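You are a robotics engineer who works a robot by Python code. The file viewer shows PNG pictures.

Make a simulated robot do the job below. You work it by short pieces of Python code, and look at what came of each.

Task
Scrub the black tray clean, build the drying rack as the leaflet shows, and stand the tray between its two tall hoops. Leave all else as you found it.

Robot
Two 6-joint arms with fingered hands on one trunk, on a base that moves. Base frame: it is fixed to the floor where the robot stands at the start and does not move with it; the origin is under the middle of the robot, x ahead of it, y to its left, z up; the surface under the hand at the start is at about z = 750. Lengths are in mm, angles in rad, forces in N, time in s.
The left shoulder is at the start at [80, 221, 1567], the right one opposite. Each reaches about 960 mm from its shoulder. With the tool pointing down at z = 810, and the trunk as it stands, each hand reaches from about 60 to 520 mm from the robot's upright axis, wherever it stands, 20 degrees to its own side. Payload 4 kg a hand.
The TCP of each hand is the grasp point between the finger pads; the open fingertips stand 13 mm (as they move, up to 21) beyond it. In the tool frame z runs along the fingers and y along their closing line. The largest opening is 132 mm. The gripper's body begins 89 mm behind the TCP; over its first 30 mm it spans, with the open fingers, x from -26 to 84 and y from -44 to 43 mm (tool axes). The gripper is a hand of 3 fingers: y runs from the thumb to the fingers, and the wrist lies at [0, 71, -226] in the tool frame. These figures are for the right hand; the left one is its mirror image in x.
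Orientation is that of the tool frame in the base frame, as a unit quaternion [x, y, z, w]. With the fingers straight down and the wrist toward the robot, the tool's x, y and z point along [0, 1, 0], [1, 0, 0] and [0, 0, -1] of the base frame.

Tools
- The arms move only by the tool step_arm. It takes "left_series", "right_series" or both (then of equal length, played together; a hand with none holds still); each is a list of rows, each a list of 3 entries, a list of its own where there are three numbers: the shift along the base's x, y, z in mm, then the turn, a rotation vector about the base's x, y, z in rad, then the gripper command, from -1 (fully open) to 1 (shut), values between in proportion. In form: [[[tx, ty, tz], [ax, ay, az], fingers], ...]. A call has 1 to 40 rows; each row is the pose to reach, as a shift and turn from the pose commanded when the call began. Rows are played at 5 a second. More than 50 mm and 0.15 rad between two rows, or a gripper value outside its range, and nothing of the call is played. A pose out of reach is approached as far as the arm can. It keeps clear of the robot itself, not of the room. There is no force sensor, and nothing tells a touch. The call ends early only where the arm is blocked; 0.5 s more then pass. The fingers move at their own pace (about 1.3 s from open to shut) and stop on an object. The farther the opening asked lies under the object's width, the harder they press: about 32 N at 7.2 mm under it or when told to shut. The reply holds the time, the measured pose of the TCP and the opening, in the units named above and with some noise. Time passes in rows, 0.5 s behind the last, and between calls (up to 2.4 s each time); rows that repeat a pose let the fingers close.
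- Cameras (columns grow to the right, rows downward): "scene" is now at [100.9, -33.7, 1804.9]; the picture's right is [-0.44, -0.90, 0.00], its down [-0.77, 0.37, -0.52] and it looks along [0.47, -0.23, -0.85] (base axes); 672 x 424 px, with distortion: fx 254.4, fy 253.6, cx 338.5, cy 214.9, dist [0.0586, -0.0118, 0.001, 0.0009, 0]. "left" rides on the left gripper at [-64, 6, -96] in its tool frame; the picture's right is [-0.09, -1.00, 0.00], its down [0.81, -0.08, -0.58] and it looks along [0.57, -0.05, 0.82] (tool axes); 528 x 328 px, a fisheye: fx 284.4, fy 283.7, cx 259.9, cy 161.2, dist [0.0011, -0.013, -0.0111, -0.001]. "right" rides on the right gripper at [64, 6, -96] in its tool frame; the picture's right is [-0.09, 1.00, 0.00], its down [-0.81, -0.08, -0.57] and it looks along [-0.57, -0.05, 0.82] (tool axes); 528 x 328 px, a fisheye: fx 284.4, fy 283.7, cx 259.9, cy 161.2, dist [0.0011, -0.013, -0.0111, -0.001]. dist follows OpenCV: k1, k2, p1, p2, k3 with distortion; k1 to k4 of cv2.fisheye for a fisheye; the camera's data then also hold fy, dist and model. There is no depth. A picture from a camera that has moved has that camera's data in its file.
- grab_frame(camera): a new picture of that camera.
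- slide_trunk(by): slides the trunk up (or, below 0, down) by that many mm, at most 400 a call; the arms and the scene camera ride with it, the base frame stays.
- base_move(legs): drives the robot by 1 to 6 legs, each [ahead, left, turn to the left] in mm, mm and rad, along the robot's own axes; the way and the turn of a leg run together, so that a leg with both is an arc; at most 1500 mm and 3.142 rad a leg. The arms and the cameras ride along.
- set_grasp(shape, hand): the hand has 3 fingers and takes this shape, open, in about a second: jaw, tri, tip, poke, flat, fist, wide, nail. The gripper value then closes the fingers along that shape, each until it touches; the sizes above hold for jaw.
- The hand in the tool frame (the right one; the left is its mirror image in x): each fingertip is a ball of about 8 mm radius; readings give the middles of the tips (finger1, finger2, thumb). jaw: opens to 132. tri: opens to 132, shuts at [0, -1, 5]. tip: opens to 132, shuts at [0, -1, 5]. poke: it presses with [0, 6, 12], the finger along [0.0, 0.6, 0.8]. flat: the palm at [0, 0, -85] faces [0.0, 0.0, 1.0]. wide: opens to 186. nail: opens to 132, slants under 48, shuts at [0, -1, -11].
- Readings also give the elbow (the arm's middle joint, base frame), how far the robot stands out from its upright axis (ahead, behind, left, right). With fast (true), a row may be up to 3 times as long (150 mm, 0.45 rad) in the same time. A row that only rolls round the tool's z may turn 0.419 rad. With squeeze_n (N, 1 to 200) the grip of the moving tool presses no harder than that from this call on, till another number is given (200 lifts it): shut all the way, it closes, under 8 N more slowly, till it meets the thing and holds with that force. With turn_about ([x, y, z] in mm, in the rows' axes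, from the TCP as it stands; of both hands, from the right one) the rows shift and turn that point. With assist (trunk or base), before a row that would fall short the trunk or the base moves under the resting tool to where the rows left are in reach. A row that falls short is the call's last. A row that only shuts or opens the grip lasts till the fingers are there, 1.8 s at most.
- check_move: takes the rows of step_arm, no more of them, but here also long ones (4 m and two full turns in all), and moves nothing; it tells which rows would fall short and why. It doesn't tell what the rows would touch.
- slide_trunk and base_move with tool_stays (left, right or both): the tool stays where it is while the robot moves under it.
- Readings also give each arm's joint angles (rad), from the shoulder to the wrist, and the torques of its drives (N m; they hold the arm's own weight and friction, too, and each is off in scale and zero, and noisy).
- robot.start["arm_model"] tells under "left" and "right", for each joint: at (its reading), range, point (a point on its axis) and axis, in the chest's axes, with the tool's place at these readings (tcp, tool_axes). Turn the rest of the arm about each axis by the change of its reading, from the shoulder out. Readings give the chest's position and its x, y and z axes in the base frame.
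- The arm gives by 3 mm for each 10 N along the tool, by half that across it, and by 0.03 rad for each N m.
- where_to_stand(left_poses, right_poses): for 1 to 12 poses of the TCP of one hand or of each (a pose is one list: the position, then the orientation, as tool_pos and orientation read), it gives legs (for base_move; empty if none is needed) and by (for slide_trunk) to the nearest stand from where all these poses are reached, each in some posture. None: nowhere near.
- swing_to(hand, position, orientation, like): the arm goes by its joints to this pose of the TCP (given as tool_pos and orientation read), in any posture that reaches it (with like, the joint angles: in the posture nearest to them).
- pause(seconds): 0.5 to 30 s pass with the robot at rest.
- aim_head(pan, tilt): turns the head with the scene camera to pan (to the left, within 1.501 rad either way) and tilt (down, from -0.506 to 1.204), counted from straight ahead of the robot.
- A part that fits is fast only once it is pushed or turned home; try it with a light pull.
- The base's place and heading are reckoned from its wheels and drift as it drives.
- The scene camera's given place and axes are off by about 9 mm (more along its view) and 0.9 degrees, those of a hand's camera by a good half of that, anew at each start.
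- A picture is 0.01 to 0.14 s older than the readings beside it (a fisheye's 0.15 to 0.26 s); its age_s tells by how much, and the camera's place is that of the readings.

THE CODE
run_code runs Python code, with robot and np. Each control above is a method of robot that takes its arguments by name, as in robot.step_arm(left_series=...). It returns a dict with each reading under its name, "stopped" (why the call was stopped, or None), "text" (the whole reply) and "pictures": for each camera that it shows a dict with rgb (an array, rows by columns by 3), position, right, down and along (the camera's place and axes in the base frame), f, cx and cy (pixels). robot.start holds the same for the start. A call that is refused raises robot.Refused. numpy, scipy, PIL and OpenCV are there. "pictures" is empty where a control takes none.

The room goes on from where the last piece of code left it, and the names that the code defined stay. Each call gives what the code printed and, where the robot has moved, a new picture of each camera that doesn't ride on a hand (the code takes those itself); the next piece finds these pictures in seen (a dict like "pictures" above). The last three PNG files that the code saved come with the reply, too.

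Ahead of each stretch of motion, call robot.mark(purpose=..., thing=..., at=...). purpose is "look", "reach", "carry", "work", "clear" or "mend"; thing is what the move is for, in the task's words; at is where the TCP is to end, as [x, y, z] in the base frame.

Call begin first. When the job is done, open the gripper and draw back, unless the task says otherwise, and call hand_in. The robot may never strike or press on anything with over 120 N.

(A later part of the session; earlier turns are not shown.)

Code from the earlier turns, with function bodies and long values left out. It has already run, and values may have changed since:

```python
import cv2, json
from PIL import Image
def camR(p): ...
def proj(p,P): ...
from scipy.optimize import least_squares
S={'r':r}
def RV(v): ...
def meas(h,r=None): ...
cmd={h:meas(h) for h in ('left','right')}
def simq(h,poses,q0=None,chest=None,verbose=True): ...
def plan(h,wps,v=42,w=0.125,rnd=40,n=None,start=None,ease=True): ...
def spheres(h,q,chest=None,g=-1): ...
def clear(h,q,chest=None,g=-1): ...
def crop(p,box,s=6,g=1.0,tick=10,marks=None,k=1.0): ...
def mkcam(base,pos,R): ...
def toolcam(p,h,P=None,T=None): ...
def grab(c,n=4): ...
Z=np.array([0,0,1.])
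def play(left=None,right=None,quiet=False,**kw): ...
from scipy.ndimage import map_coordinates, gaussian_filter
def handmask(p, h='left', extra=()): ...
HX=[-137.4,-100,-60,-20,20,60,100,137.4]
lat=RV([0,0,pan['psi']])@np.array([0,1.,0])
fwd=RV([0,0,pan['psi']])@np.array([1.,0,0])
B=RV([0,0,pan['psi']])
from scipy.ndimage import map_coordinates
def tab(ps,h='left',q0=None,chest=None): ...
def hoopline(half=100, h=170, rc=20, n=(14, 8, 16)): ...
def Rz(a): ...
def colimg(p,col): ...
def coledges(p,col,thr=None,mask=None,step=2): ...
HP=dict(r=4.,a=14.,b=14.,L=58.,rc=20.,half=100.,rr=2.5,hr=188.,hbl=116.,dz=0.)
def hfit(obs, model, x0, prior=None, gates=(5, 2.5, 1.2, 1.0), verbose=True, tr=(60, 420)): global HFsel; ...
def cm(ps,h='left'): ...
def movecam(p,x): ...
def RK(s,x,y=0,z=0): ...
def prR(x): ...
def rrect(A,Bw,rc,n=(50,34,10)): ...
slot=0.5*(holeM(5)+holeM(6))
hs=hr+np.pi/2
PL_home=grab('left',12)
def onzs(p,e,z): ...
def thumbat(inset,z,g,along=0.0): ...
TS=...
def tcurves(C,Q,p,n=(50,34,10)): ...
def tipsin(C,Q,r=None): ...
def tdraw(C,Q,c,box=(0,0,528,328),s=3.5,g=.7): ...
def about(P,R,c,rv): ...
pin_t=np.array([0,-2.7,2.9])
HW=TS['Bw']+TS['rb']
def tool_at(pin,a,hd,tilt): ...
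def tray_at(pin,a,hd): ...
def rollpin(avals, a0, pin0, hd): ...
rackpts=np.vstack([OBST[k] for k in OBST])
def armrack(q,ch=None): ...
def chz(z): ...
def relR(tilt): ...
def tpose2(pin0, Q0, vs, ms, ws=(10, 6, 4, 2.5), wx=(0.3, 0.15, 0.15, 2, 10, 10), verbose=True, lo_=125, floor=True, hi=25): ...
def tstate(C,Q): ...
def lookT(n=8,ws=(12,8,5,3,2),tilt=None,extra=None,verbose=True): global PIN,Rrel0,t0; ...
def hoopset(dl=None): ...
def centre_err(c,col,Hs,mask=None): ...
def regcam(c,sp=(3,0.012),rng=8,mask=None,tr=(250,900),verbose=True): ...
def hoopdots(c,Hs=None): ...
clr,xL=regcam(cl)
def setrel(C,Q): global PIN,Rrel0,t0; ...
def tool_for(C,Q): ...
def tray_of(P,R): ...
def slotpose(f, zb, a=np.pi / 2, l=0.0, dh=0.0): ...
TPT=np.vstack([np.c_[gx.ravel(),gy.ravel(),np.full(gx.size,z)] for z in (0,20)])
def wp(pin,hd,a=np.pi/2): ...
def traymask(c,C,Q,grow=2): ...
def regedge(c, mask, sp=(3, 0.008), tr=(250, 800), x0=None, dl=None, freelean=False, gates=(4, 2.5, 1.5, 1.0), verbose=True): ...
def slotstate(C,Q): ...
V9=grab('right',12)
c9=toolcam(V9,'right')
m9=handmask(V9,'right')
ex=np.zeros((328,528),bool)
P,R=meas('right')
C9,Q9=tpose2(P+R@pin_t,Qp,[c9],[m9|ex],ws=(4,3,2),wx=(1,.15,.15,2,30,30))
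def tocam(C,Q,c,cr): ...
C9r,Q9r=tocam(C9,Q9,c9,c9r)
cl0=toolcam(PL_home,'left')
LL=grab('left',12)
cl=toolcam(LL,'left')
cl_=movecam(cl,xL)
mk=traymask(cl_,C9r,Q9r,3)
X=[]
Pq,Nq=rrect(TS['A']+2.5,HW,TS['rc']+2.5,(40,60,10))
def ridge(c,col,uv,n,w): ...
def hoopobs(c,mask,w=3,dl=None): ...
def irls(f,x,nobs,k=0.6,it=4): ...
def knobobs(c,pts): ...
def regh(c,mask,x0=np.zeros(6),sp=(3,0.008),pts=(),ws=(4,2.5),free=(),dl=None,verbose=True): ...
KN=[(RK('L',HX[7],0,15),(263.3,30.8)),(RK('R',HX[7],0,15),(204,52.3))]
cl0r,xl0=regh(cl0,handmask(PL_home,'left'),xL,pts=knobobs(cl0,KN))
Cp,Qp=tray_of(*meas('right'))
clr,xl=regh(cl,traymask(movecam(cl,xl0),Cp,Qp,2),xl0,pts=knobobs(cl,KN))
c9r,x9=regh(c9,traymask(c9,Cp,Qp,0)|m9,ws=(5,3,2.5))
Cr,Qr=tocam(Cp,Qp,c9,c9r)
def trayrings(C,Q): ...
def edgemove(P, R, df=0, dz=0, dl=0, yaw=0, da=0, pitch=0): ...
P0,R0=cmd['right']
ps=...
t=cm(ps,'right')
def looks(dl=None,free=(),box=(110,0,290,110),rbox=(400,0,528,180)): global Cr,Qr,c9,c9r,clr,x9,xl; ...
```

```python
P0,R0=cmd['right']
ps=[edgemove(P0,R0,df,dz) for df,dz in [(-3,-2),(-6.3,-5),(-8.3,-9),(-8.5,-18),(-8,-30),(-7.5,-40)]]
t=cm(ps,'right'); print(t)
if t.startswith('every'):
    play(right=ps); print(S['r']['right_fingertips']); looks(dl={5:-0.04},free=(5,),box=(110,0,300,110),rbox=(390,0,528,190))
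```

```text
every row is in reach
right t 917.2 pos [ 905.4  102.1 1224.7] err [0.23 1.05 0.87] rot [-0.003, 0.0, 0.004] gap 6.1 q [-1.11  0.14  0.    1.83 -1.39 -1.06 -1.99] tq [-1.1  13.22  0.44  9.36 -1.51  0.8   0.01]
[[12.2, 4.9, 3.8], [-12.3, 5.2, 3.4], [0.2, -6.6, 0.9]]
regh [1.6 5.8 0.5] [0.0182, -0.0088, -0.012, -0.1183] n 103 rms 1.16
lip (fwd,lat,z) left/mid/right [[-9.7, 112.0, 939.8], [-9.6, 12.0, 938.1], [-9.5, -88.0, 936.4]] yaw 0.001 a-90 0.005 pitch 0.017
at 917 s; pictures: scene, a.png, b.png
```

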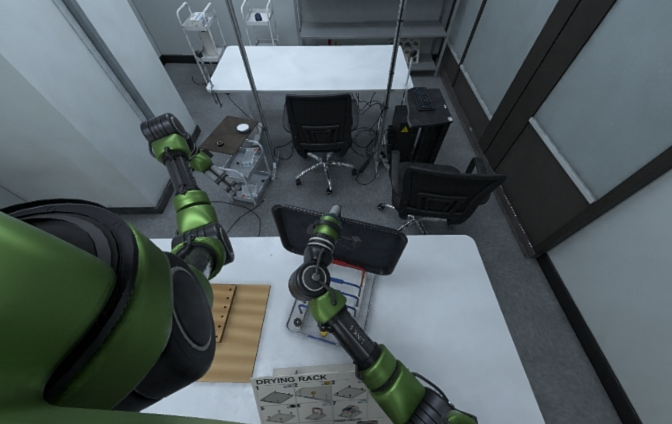

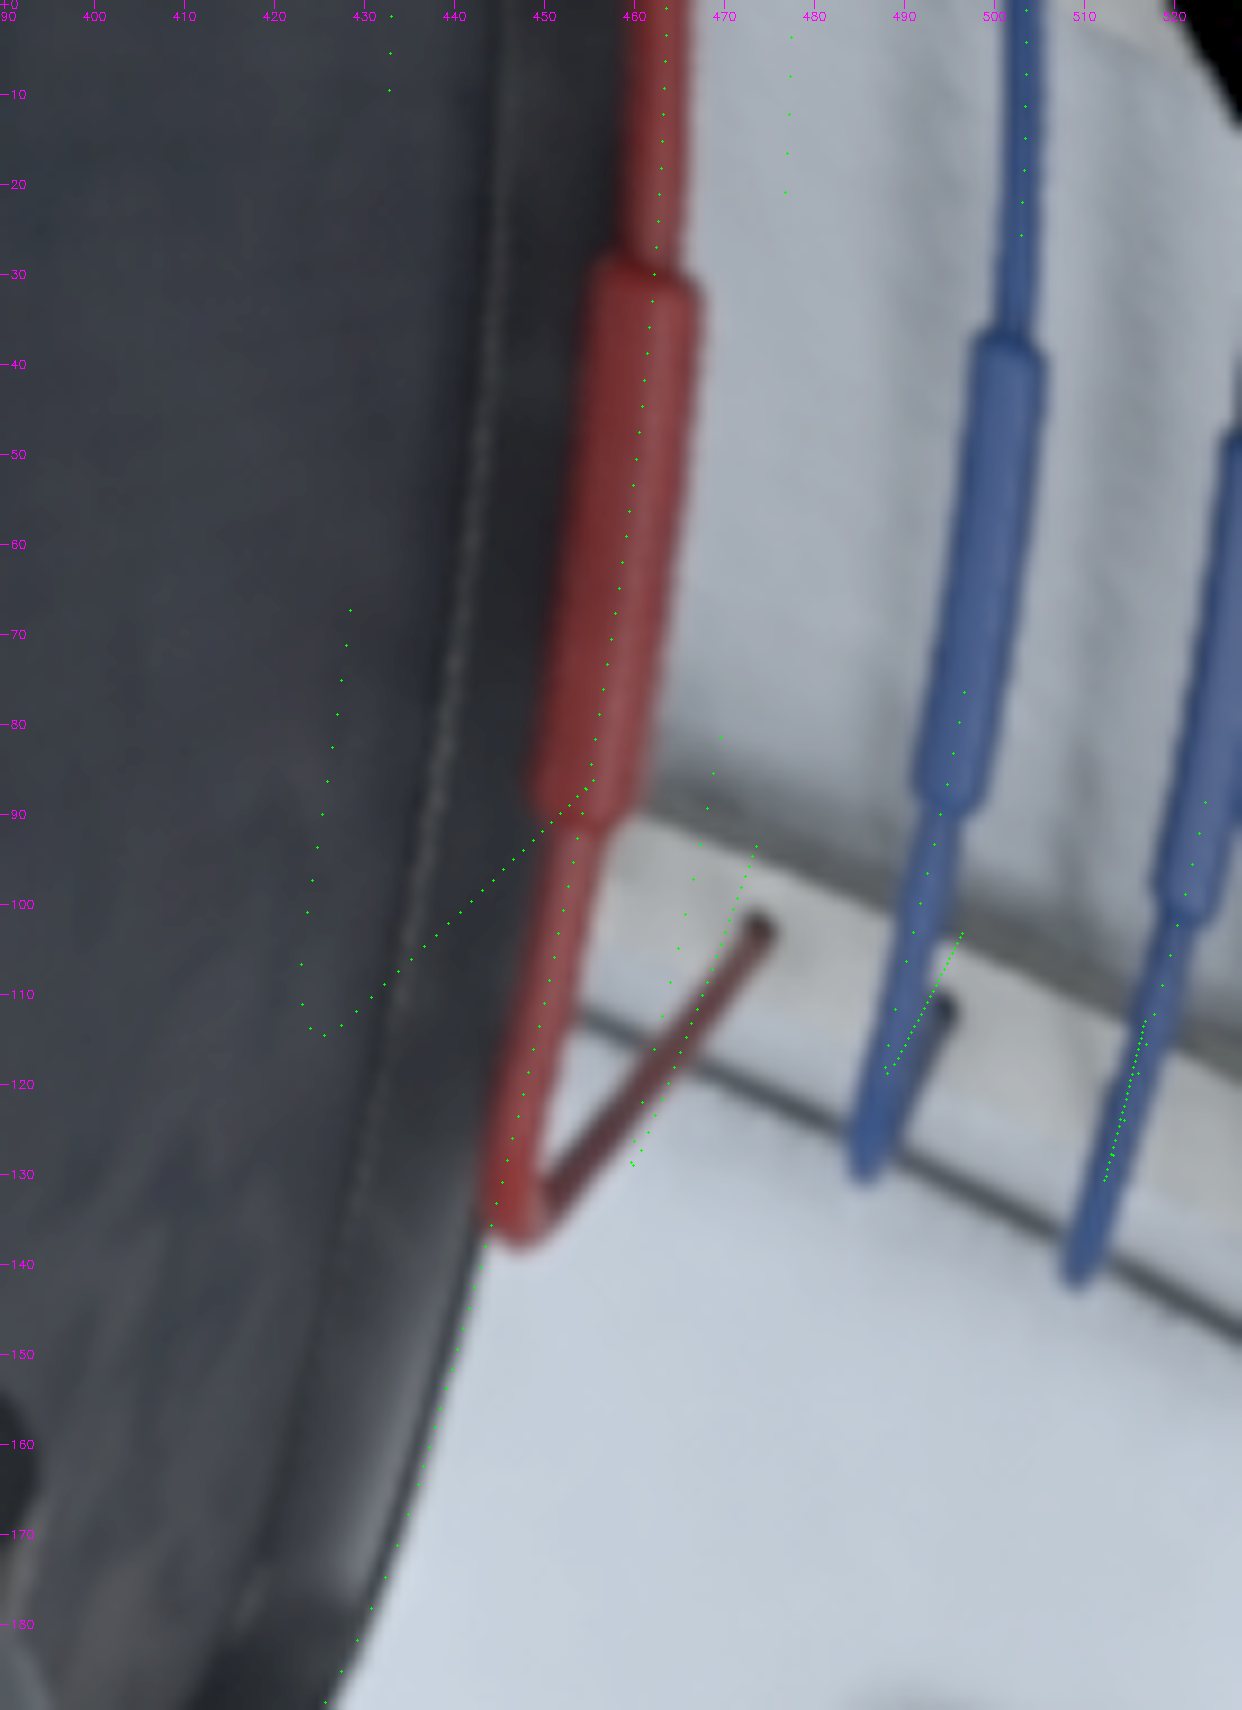

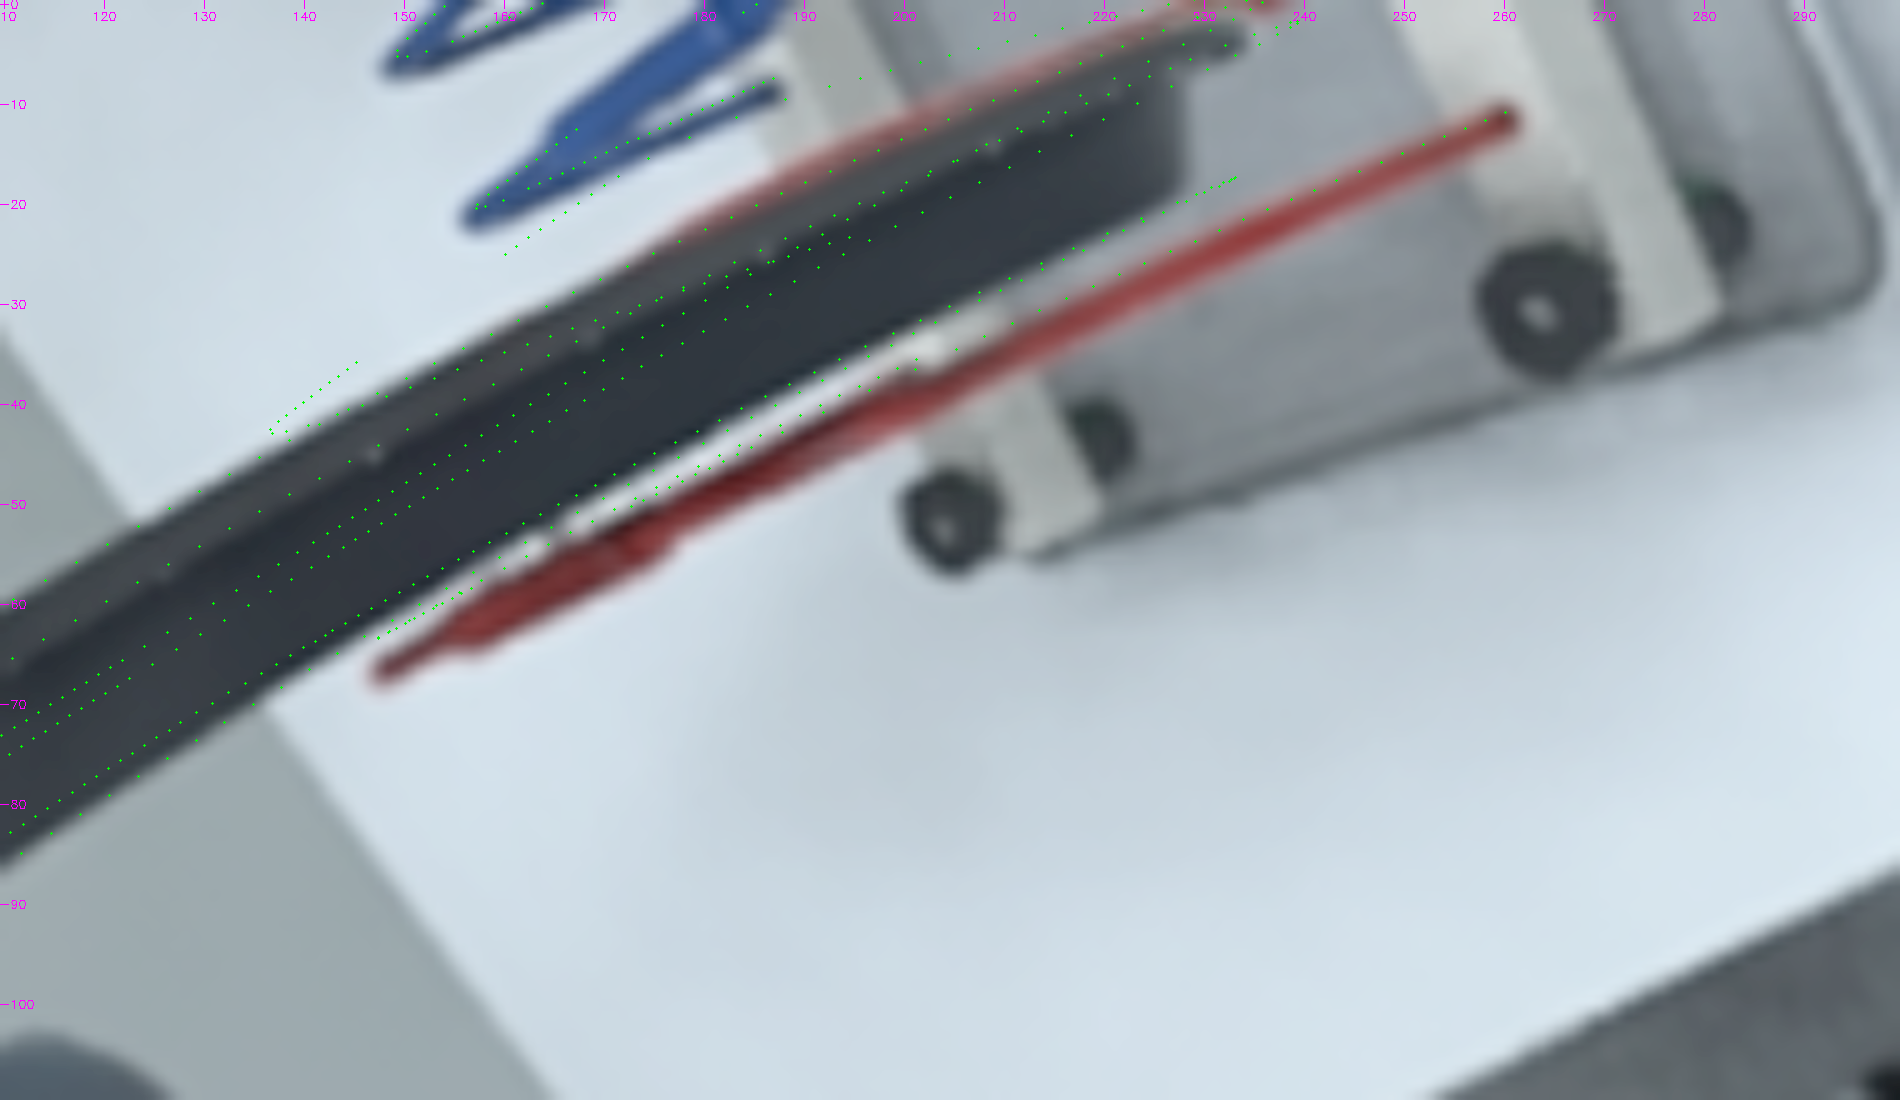

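```python
P0,R0=cmd['right']
rows=[(0.3,-10,0),(0.8,-30,-.003),(1.3,-54,-.008),(1.8,-78,-.014),(2,-100,-.02),(2,-116,-.026),(2,-126,-.031),(2,-131.5,-.035),(2,-135,-.038)]
ps=[edgemove(P0,R0,df,dz,0,0,da) for df,dz,da in rows]
tab(ps,'right'); t=cm(ps,'right'); print(t,[armrack(q) for q in simq('right',ps,verbose=False)])
if t.startswith('every'):
    play(right=ps); print(S['r']['right_fingertips'])
    V=grab('right',10); c9=toolcam(V,'right'); Cp,Qp=tray_of(*meas('right')); slotstate(Cp,Qp)
    Image.fromarray(crop(c9,(0,0,528,328),3.5,.7,20,hoopdots(c9)+list(proj(c9,tcurves(Cp,Qp,c9,(90,50,12))[0])))).save('a.png')
    L=grab('left',10); clr=movecam(toolcam(L,'left'),xl0)
    Image.fromarray(crop(clr,(60,0,330,130),7,.7,10,list(proj(clr,trayrings(Cp,Qp))))).save('b.png')
    SS=grab('scene',10); Image.fromarray(crop(SS,(260,200,420,360),9,.7,10)).save('c.png')
```

```text
1 [ 905  101 1214] 4.52 [-1.11  0.13  1.8  -1.41 -1.05 -1.95] 148
2 [ 907  101 1194] 4.52 [-1.11  0.12  1.76 -1.44 -1.04 -1.89] 142
3 [ 909  100 1170] 4.52 [-1.1   0.11  1.7  -1.47 -1.03 -1.82] 134
4 [ 911  100 1146] 4.52 [-1.1   0.11  1.63 -1.5  -1.02 -1.74] 127
5 [ 913  100 1124] 4.52 [-1.09  0.11  1.57 -1.53 -1.01 -1.68] 120
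6 [ 914   99 1108] 4.52 [-1.09  0.12  1.52 -1.55 -1.01 -1.63] 115
7 [ 916   99 1097] 4.52 [-1.08  0.12  1.49 -1.56 -1.   -1.6 ] 113
8 [ 917   99 1092] 4.52 [-1.08  0.12  1.47 -1.57 -1.   -1.58] 111
9 [ 918   99 1088] 4.52 [-1.08  0.13  1.46 -1.57 -1.   -1.58] 110
every row is in reach [212, 192, 169, 145, 123, 107, 97, 92, 88]
right t 919.4 pos [ 918.2  100.5 1093.9] err [0.31 1.94 5.56] rot [0.0, 0.0, 0.004] gap 6.1 q [-1.08  0.13  0.    1.47 -1.56 -1.   -1.59] tq [-0.5  10.72  0.5   6.96 -0.37 -0.14 -0.05]
[[12.2, 4.9, 3.8], [-12.3, 5.2, 3.4], [0.2, -6.6, 0.9]]
lip (fwd,lat,z) left/mid/right [[-12.1, 101.9, 805.6], [-10.8, 1.9, 805.6], [-9.6, -98.1, 805.5]] yaw 0.013 a-90 -0.038 pitch 0.000
at 919 s; pictures: scene, a.png, b.png, c.png
```

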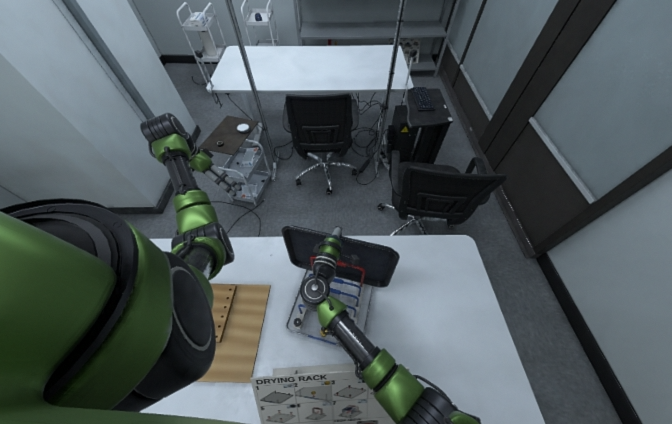

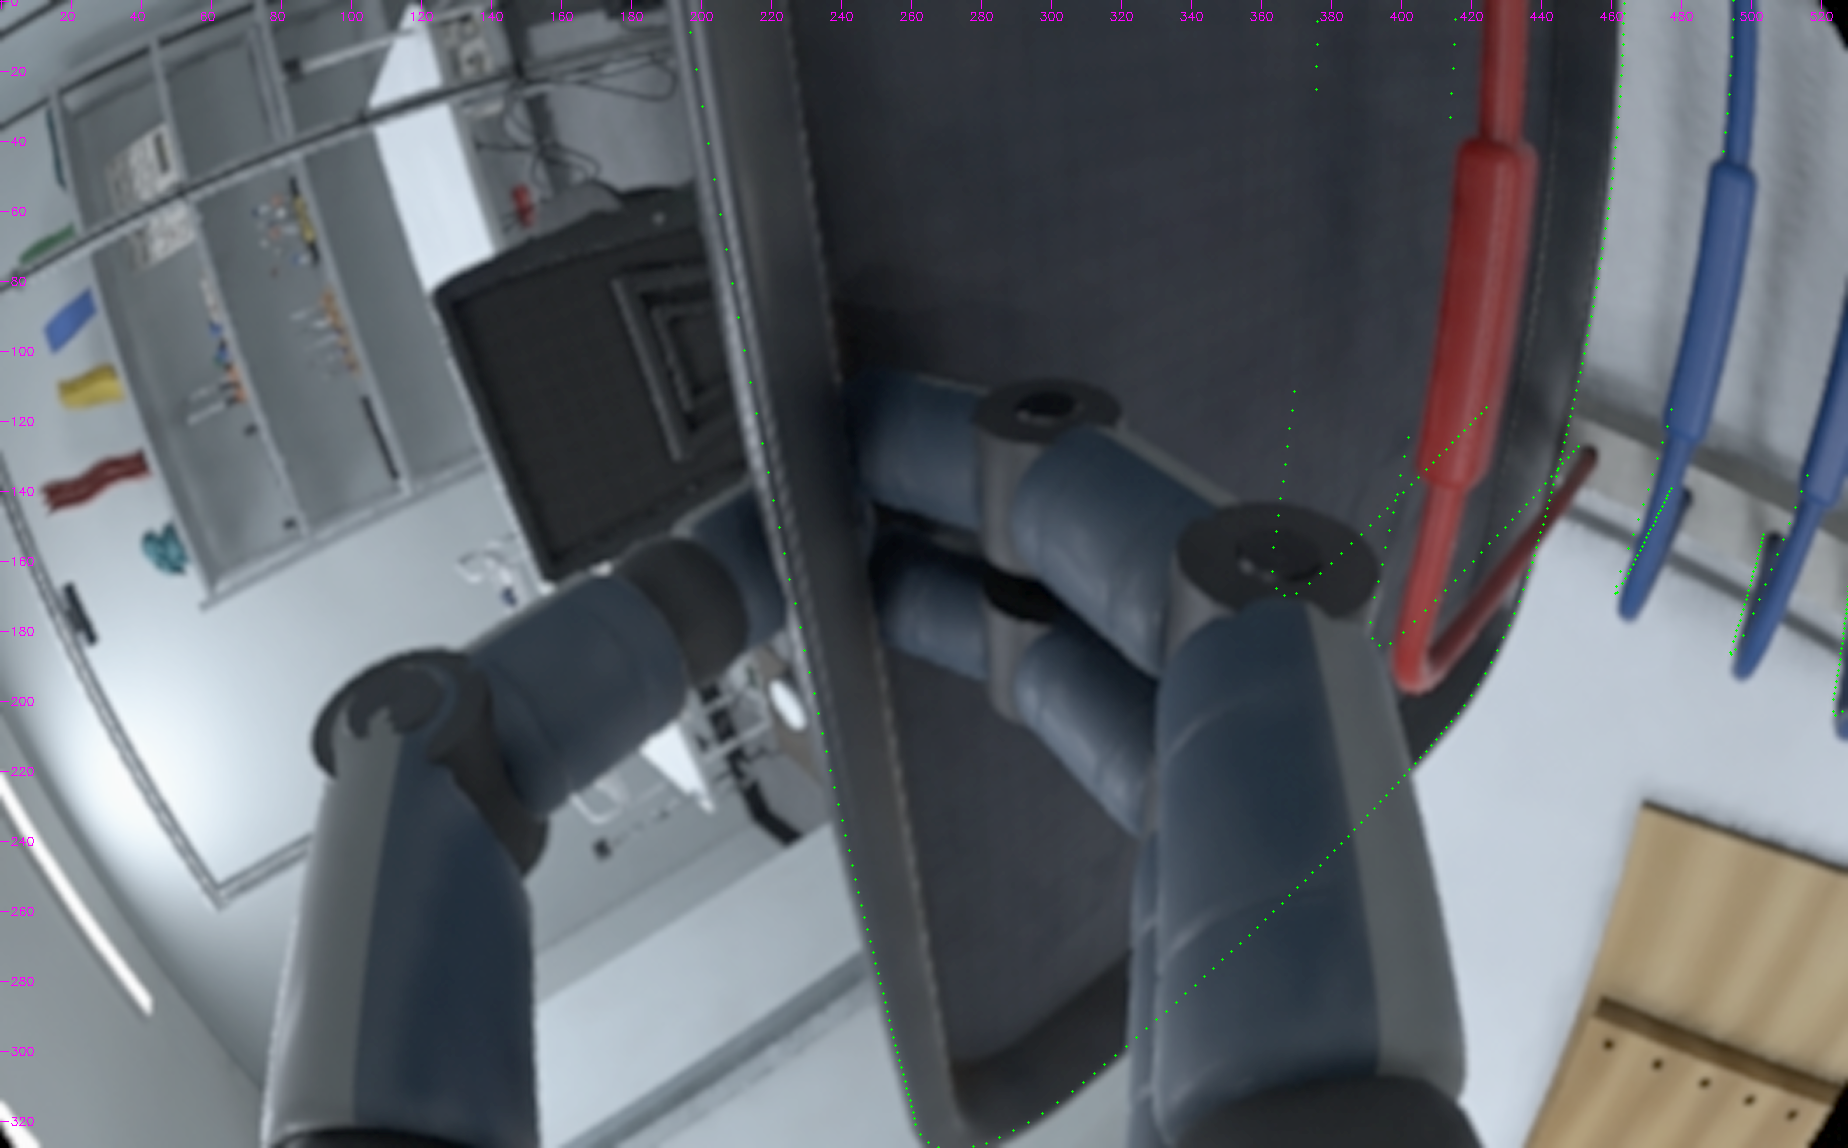

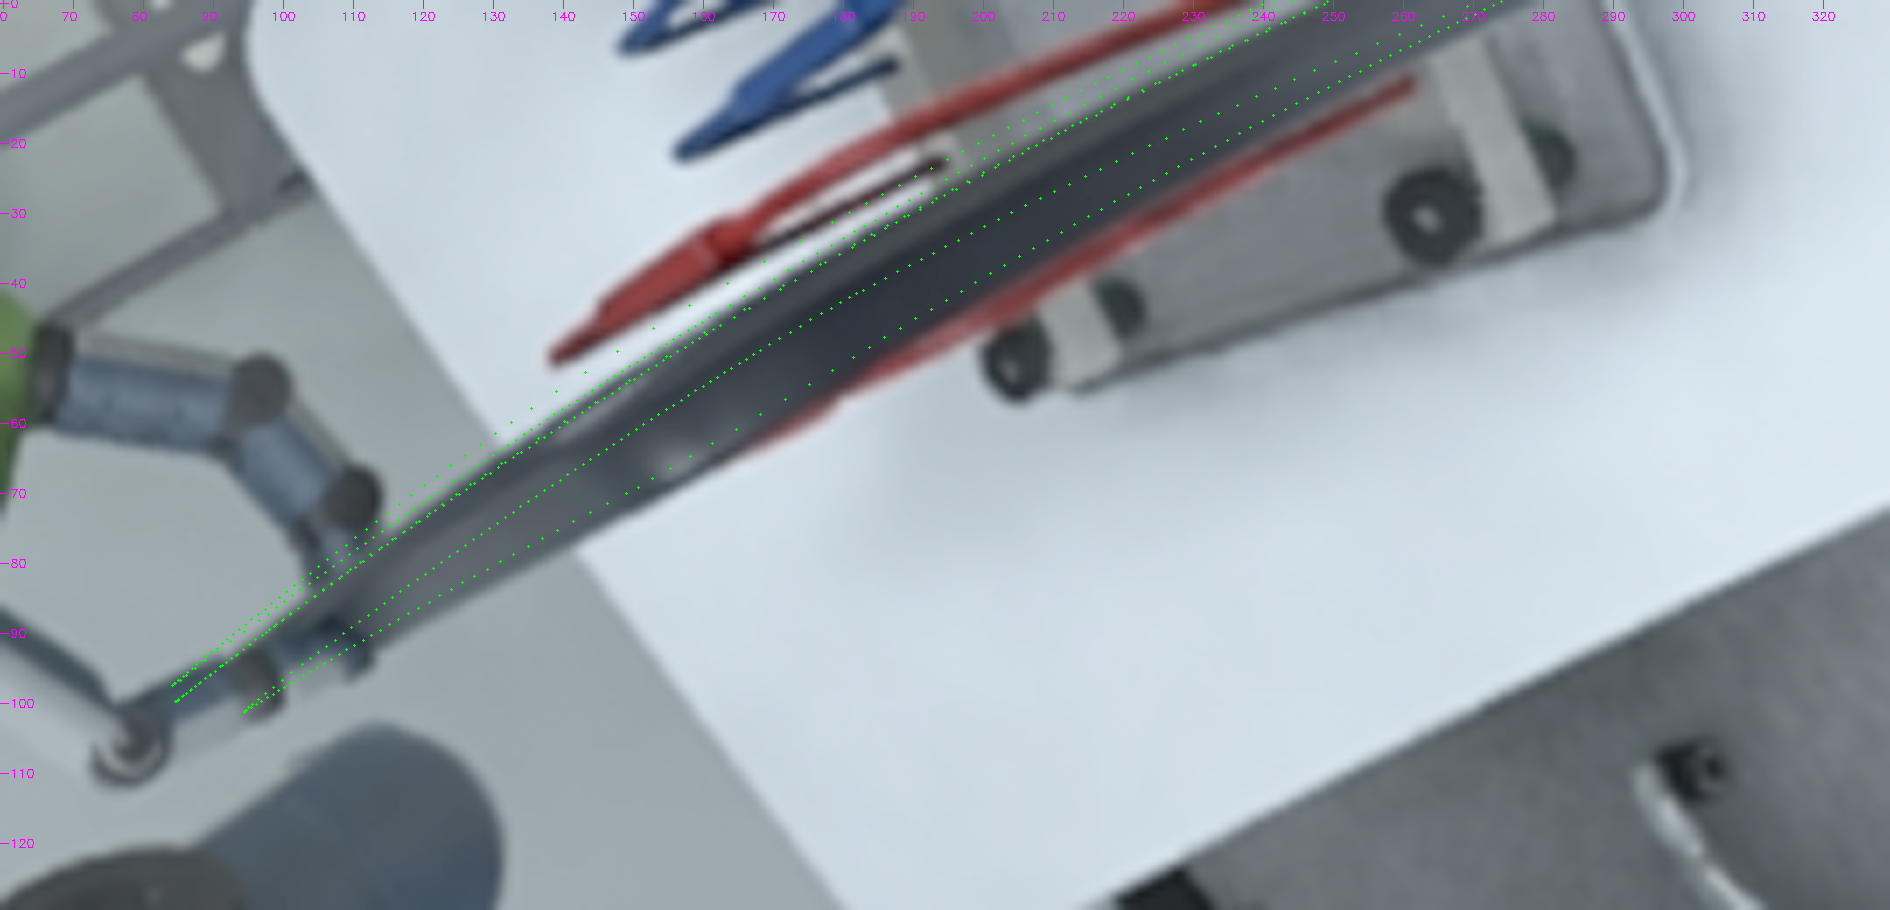

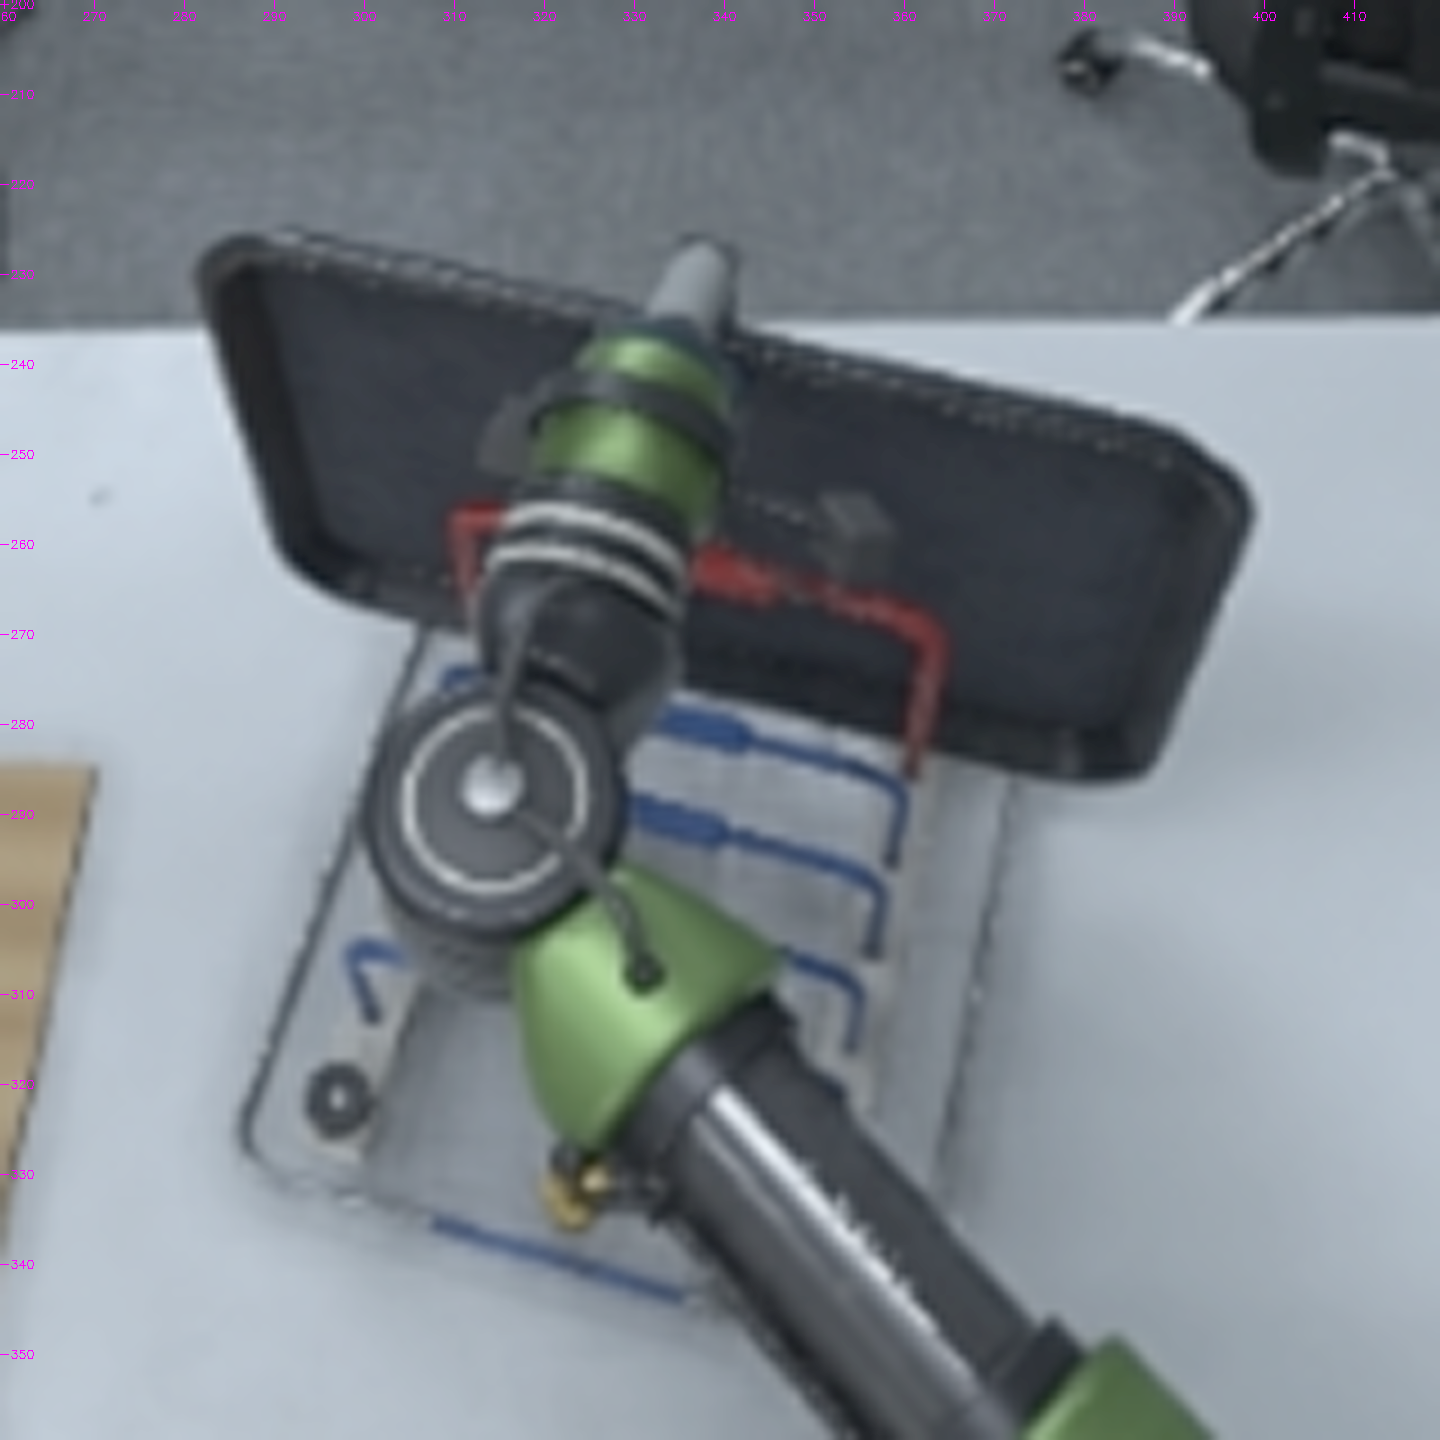

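```python
P0,R0=cmd['right']
r1=edgemove(P0,R0,0,4.2,0,0,-0.006); Pa,Ra,_=r1
rel=[r1,(Pa,Ra,0.3)]
out=plan('right',[(Pa-Ra[:,2]*75,Ra,-0.2),(np.array([815,-20,1225.]),Rz(-0.2)@Ra,-1),(np.array([800,-190,1270.]),Rz(-0.55)@Ra,-1)],v=38,w=0.1,rnd=45,start=(Pa,Ra,0.3))
psR=rel+out; Cf,Qf=tray_of(*meas('right')); Xf=Cf+TPT@Qf.T; qs=simq('right',psR)
qL=np.array(S['r']['left_joint angles'])
for k,(p,q) in enumerate(zip(psR,qs)):
    s=spheres('right',q,None,p[2]); print(k+1,np.round(p[0]).astype(int),round(float(p[2]),2),np.round(q[[0,1,3,4,5,6]],2),'tray',int((np.linalg.norm(s[:,None,:3]-Xf[None],axis=2).min(1)-s[:,3]).min()),'rack',int((np.linalg.norm(s[:,None,:3]-rackpts[None],axis=2).min(1)-s[:,3]).min()),'leaf',int(clear('right',q,None,p[2])['leaf']))
s=spheres('left',qL,None,-.6); print('left to tray',int((np.linalg.norm(s[:,None,:3]-Xf[None],axis=2).min(1)-s[:,3]).min()))
print(cm(psR,'right'))
```

```text
right rows 14 worst err 0.0 max jump 0.13 end [-0.77 -0.22  0.    2.37 -1.39 -1.3  -2.17] min [-1.18 -0.22  0.    1.47 -1.55 -1.31 -2.17] max [-0.77  0.13  0.    2.37 -1.39 -0.99 -1.6 ]
1 [ 920   98 1092] 1.0 [-1.07  0.13  1.47 -1.55 -0.99 -1.6 ] tray -14 rack 92 leaf 112
2 [ 920   98 1092] 0.3 [-1.07  0.13  1.47 -1.55 -0.99 -1.6 ] tray -4 rack 74 leaf 112
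3 [ 904  101 1106] 0.16 [-1.1   0.1   1.54 -1.52 -1.03 -1.65] tray 13 rack 86 leaf 117
4 [ 876  103 1131] -0.09 [-1.16  0.06  1.67 -1.49 -1.09 -1.74] tray 45 rack 113 leaf 128
5 [ 855   85 1155] -0.34 [-1.18  0.01  1.8  -1.46 -1.15 -1.82] tray 70 rack 140 leaf 140
6 [ 843   55 1176] -0.53 [-1.17 -0.04  1.91 -1.45 -1.19 -1.88] tray 83 rack 159 leaf 150
7 [ 832   25 1195] -0.72 [-1.15 -0.08  2.01 -1.43 -1.23 -1.94] tray 97 rack 180 leaf 161
8 [ 821   -6 1214] -0.89 [-1.13 -0.12  2.11 -1.43 -1.26 -2.  ] tray 110 rack 199 leaf 171
9 [ 814  -40 1229] -0.98 [-1.09 -0.15  2.19 -1.42 -1.29 -2.04] tray 118 rack 216 leaf 180
10 [ 810  -75 1240] -1.0 [-1.03 -0.18  2.24 -1.42 -1.3  -2.07] tray 121 rack 233 leaf 186
11 [ 807 -112 1249] -1.0 [-0.96 -0.2   2.29 -1.42 -1.31 -2.1 ] tray 122 rack 252 leaf 191
12 [ 804 -148 1259] -1.0 [-0.88 -0.21  2.33 -1.4  -1.31 -2.13] tray 128 rack 273 leaf 195
13 [ 801 -177 1267] -1.0 [-0.81 -0.22  2.36 -1.39 -1.31 -2.16] tray 138 rack 292 leaf 198
14 [ 800 -190 1270] -1.0 [-0.77 -0.22  2.37 -1.39 -1.3  -2.17] tray 143 rack 300 leaf 199
left to tray 162
every row is in reach
at 919 s; pictures: scene
```

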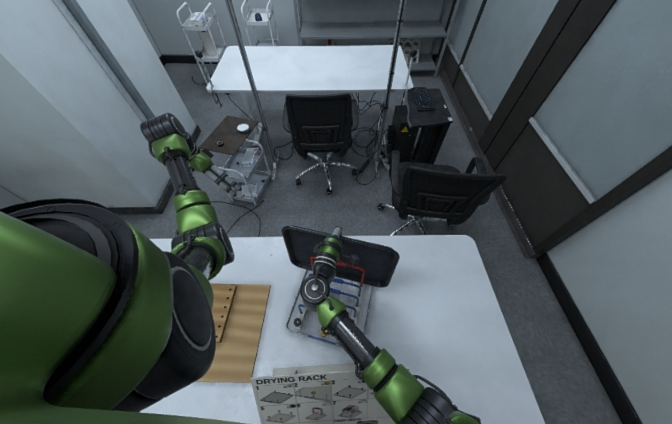

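```python
robot.mark(purpose='clear',thing='black tray',at=[float(v) for v in psR[-1][0]])
play(right=rel); print(S['r']['right_fingertips'])
V=grab('right',8); c9=toolcam(V,'right')
Image.fromarray(crop(c9,(0,0,528,328),3,.7,20,list(proj(c9,tcurves(Cf,Qf,c9,(90,50,12))[0])))).save('a.png')
L=grab('left',10); Image.fromarray(crop(L,(60,0,330,130),7,.7,10)).save('b.png')
```

```text
right t 920.9 pos [ 920.1   98.9 1094.3] err [0.51 0.68 1.88] rot [-0.003, 0.003, 0.003] gap 45.1 q [-1.08  0.13  0.    1.48 -1.54 -1.   -1.61] tq [-1.28 12.33  0.72  8.86 -0.93  0.1  -0.03]
[[11.6, 29.9, 5.4], [-12.5, 29.5, 5.3], [0.8, -32.1, 4.1]]
at 921 s; pictures: scene, a.png, b.png
```

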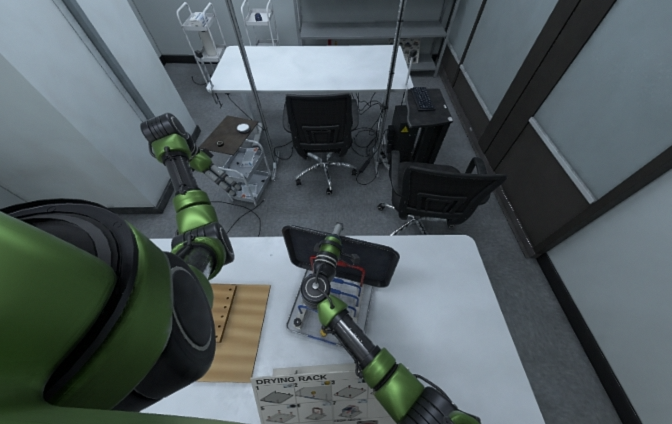

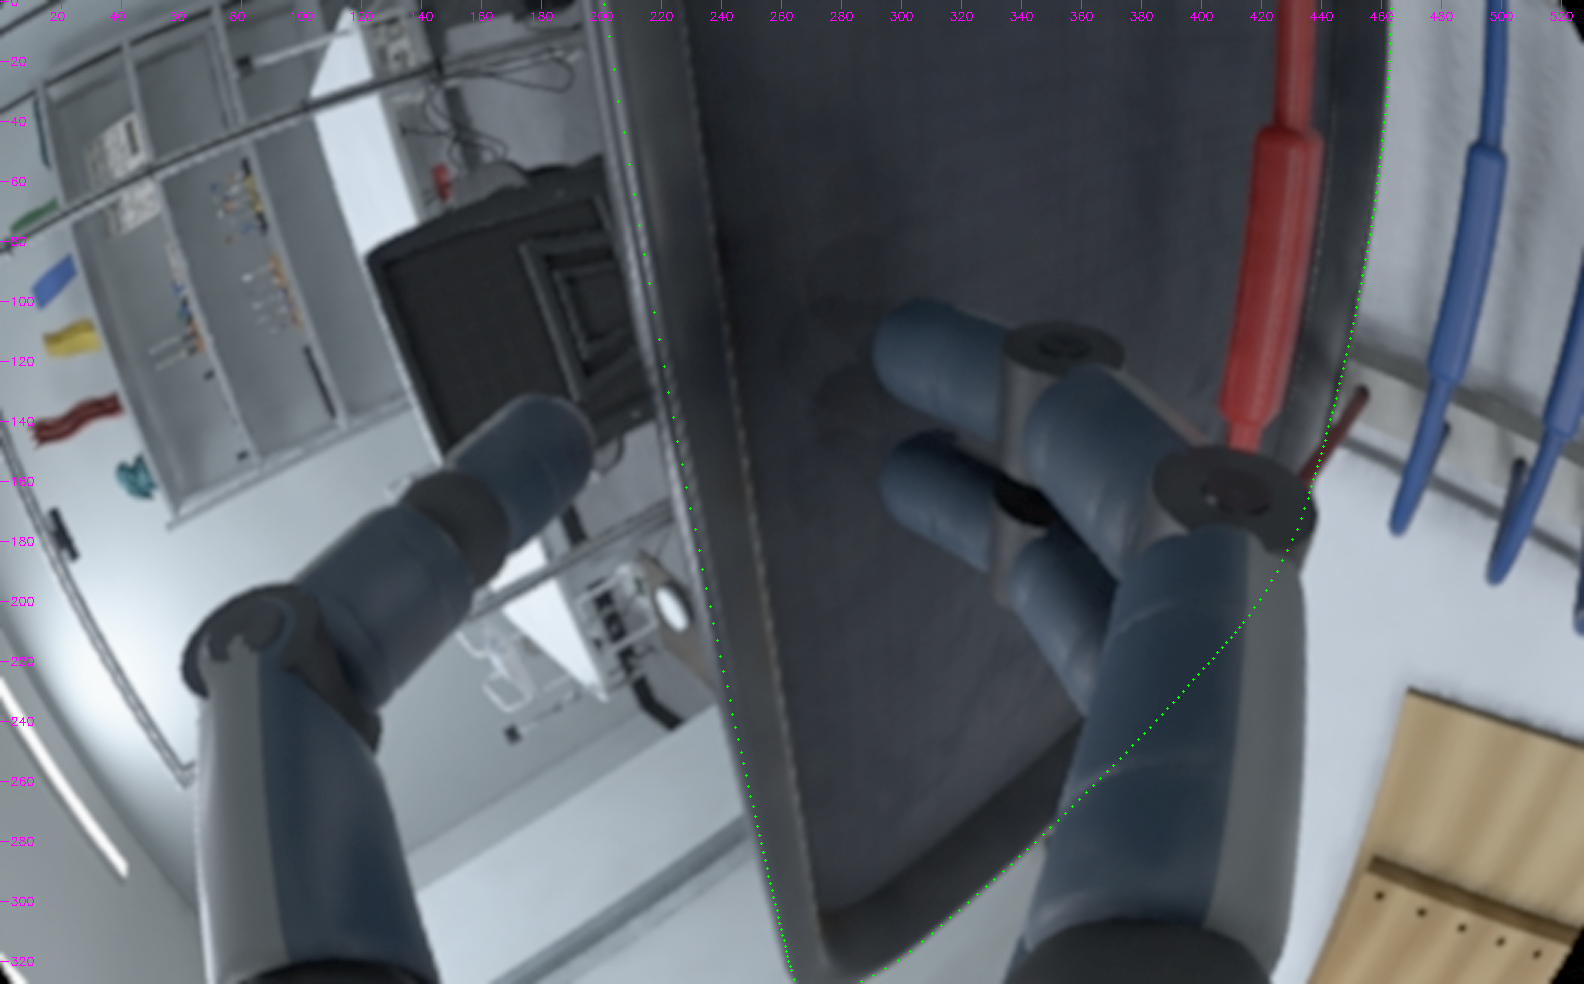

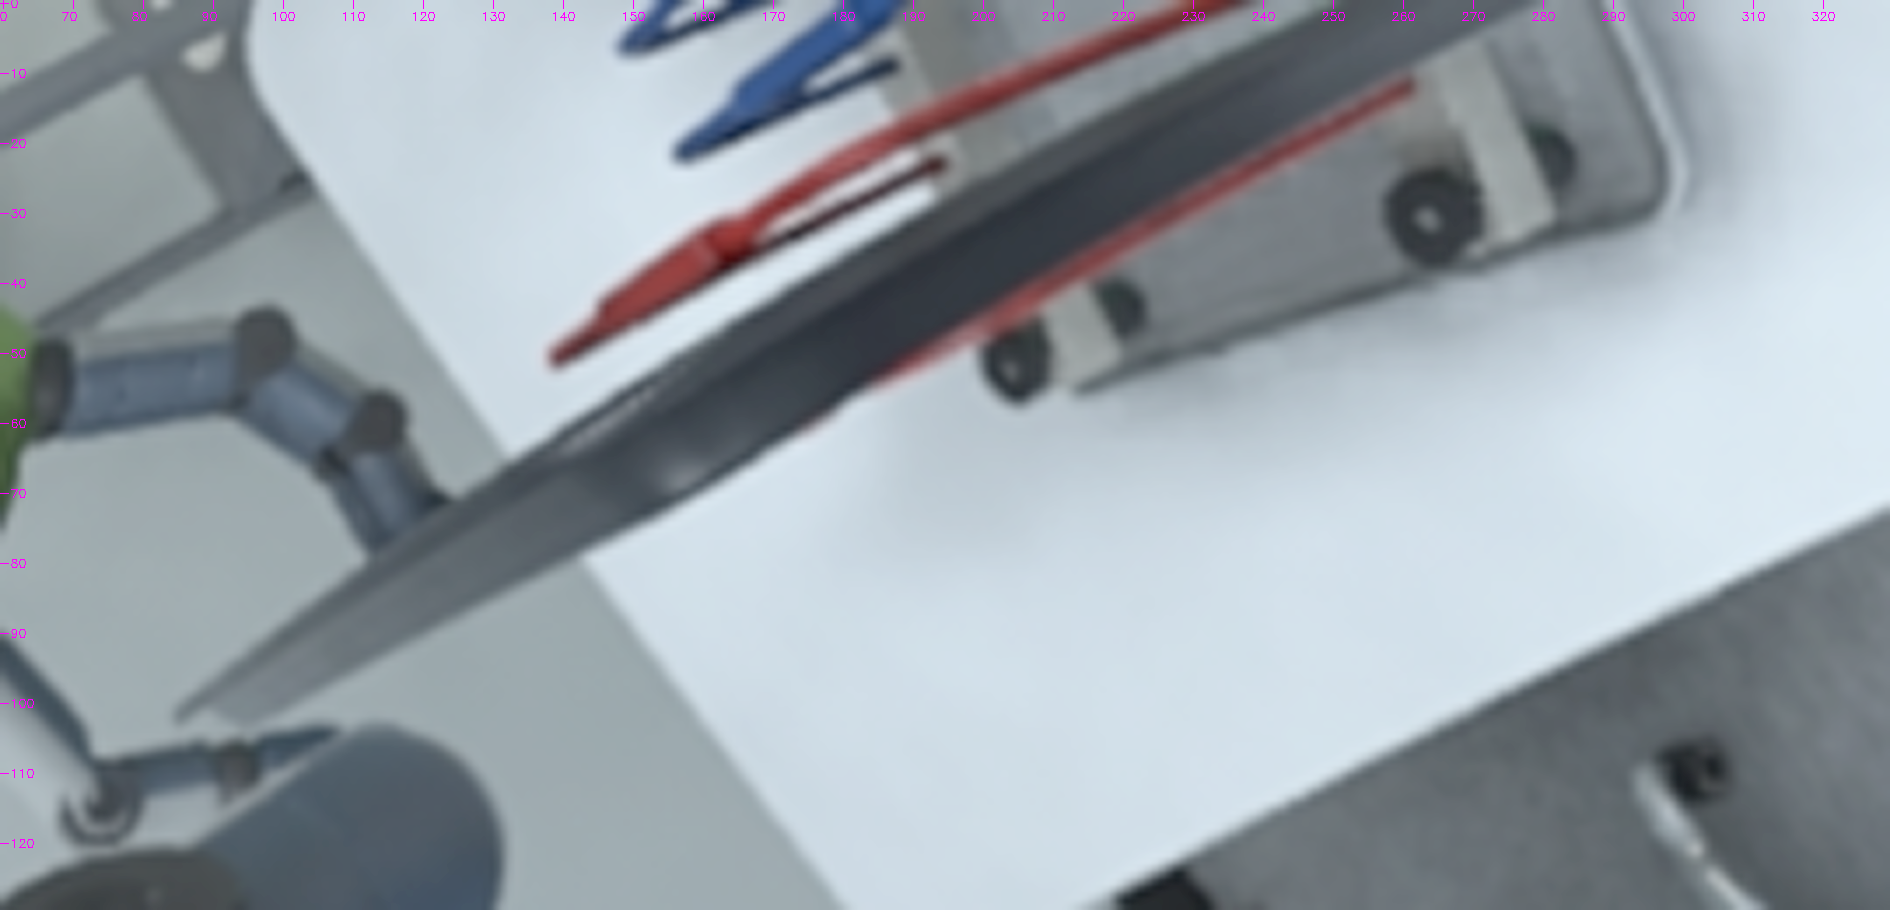

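```python
t=cm(out,'right'); print(t)
if t.startswith('every'):
    play(right=out)
    V=grab('right',8); L=grab('left',10); SS=grab('scene',14)
    Image.fromarray(np.vstack([crop(V,(0,0,528,328),2.6,.75,0),crop(L,(0,0,528,328),2.6,.75,0)])).save('a.png')
    Image.fromarray(crop(SS,(240,200,440,380),9,.7,20)).save('b.png')
```

```text
every row is in reach
right t 923.8 pos [ 799.4 -187.9 1271.7] err [-0.6  2.1  1.7] rot [-0.001, 0.005, 0.008] gap 131.7 q [-0.79 -0.21  0.    2.38 -1.38 -1.31 -2.19] tq [-1.23  4.25  0.64  7.55 -0.93  0.71 -0.03]
at 924 s; pictures: scene, a.png, b.png
```

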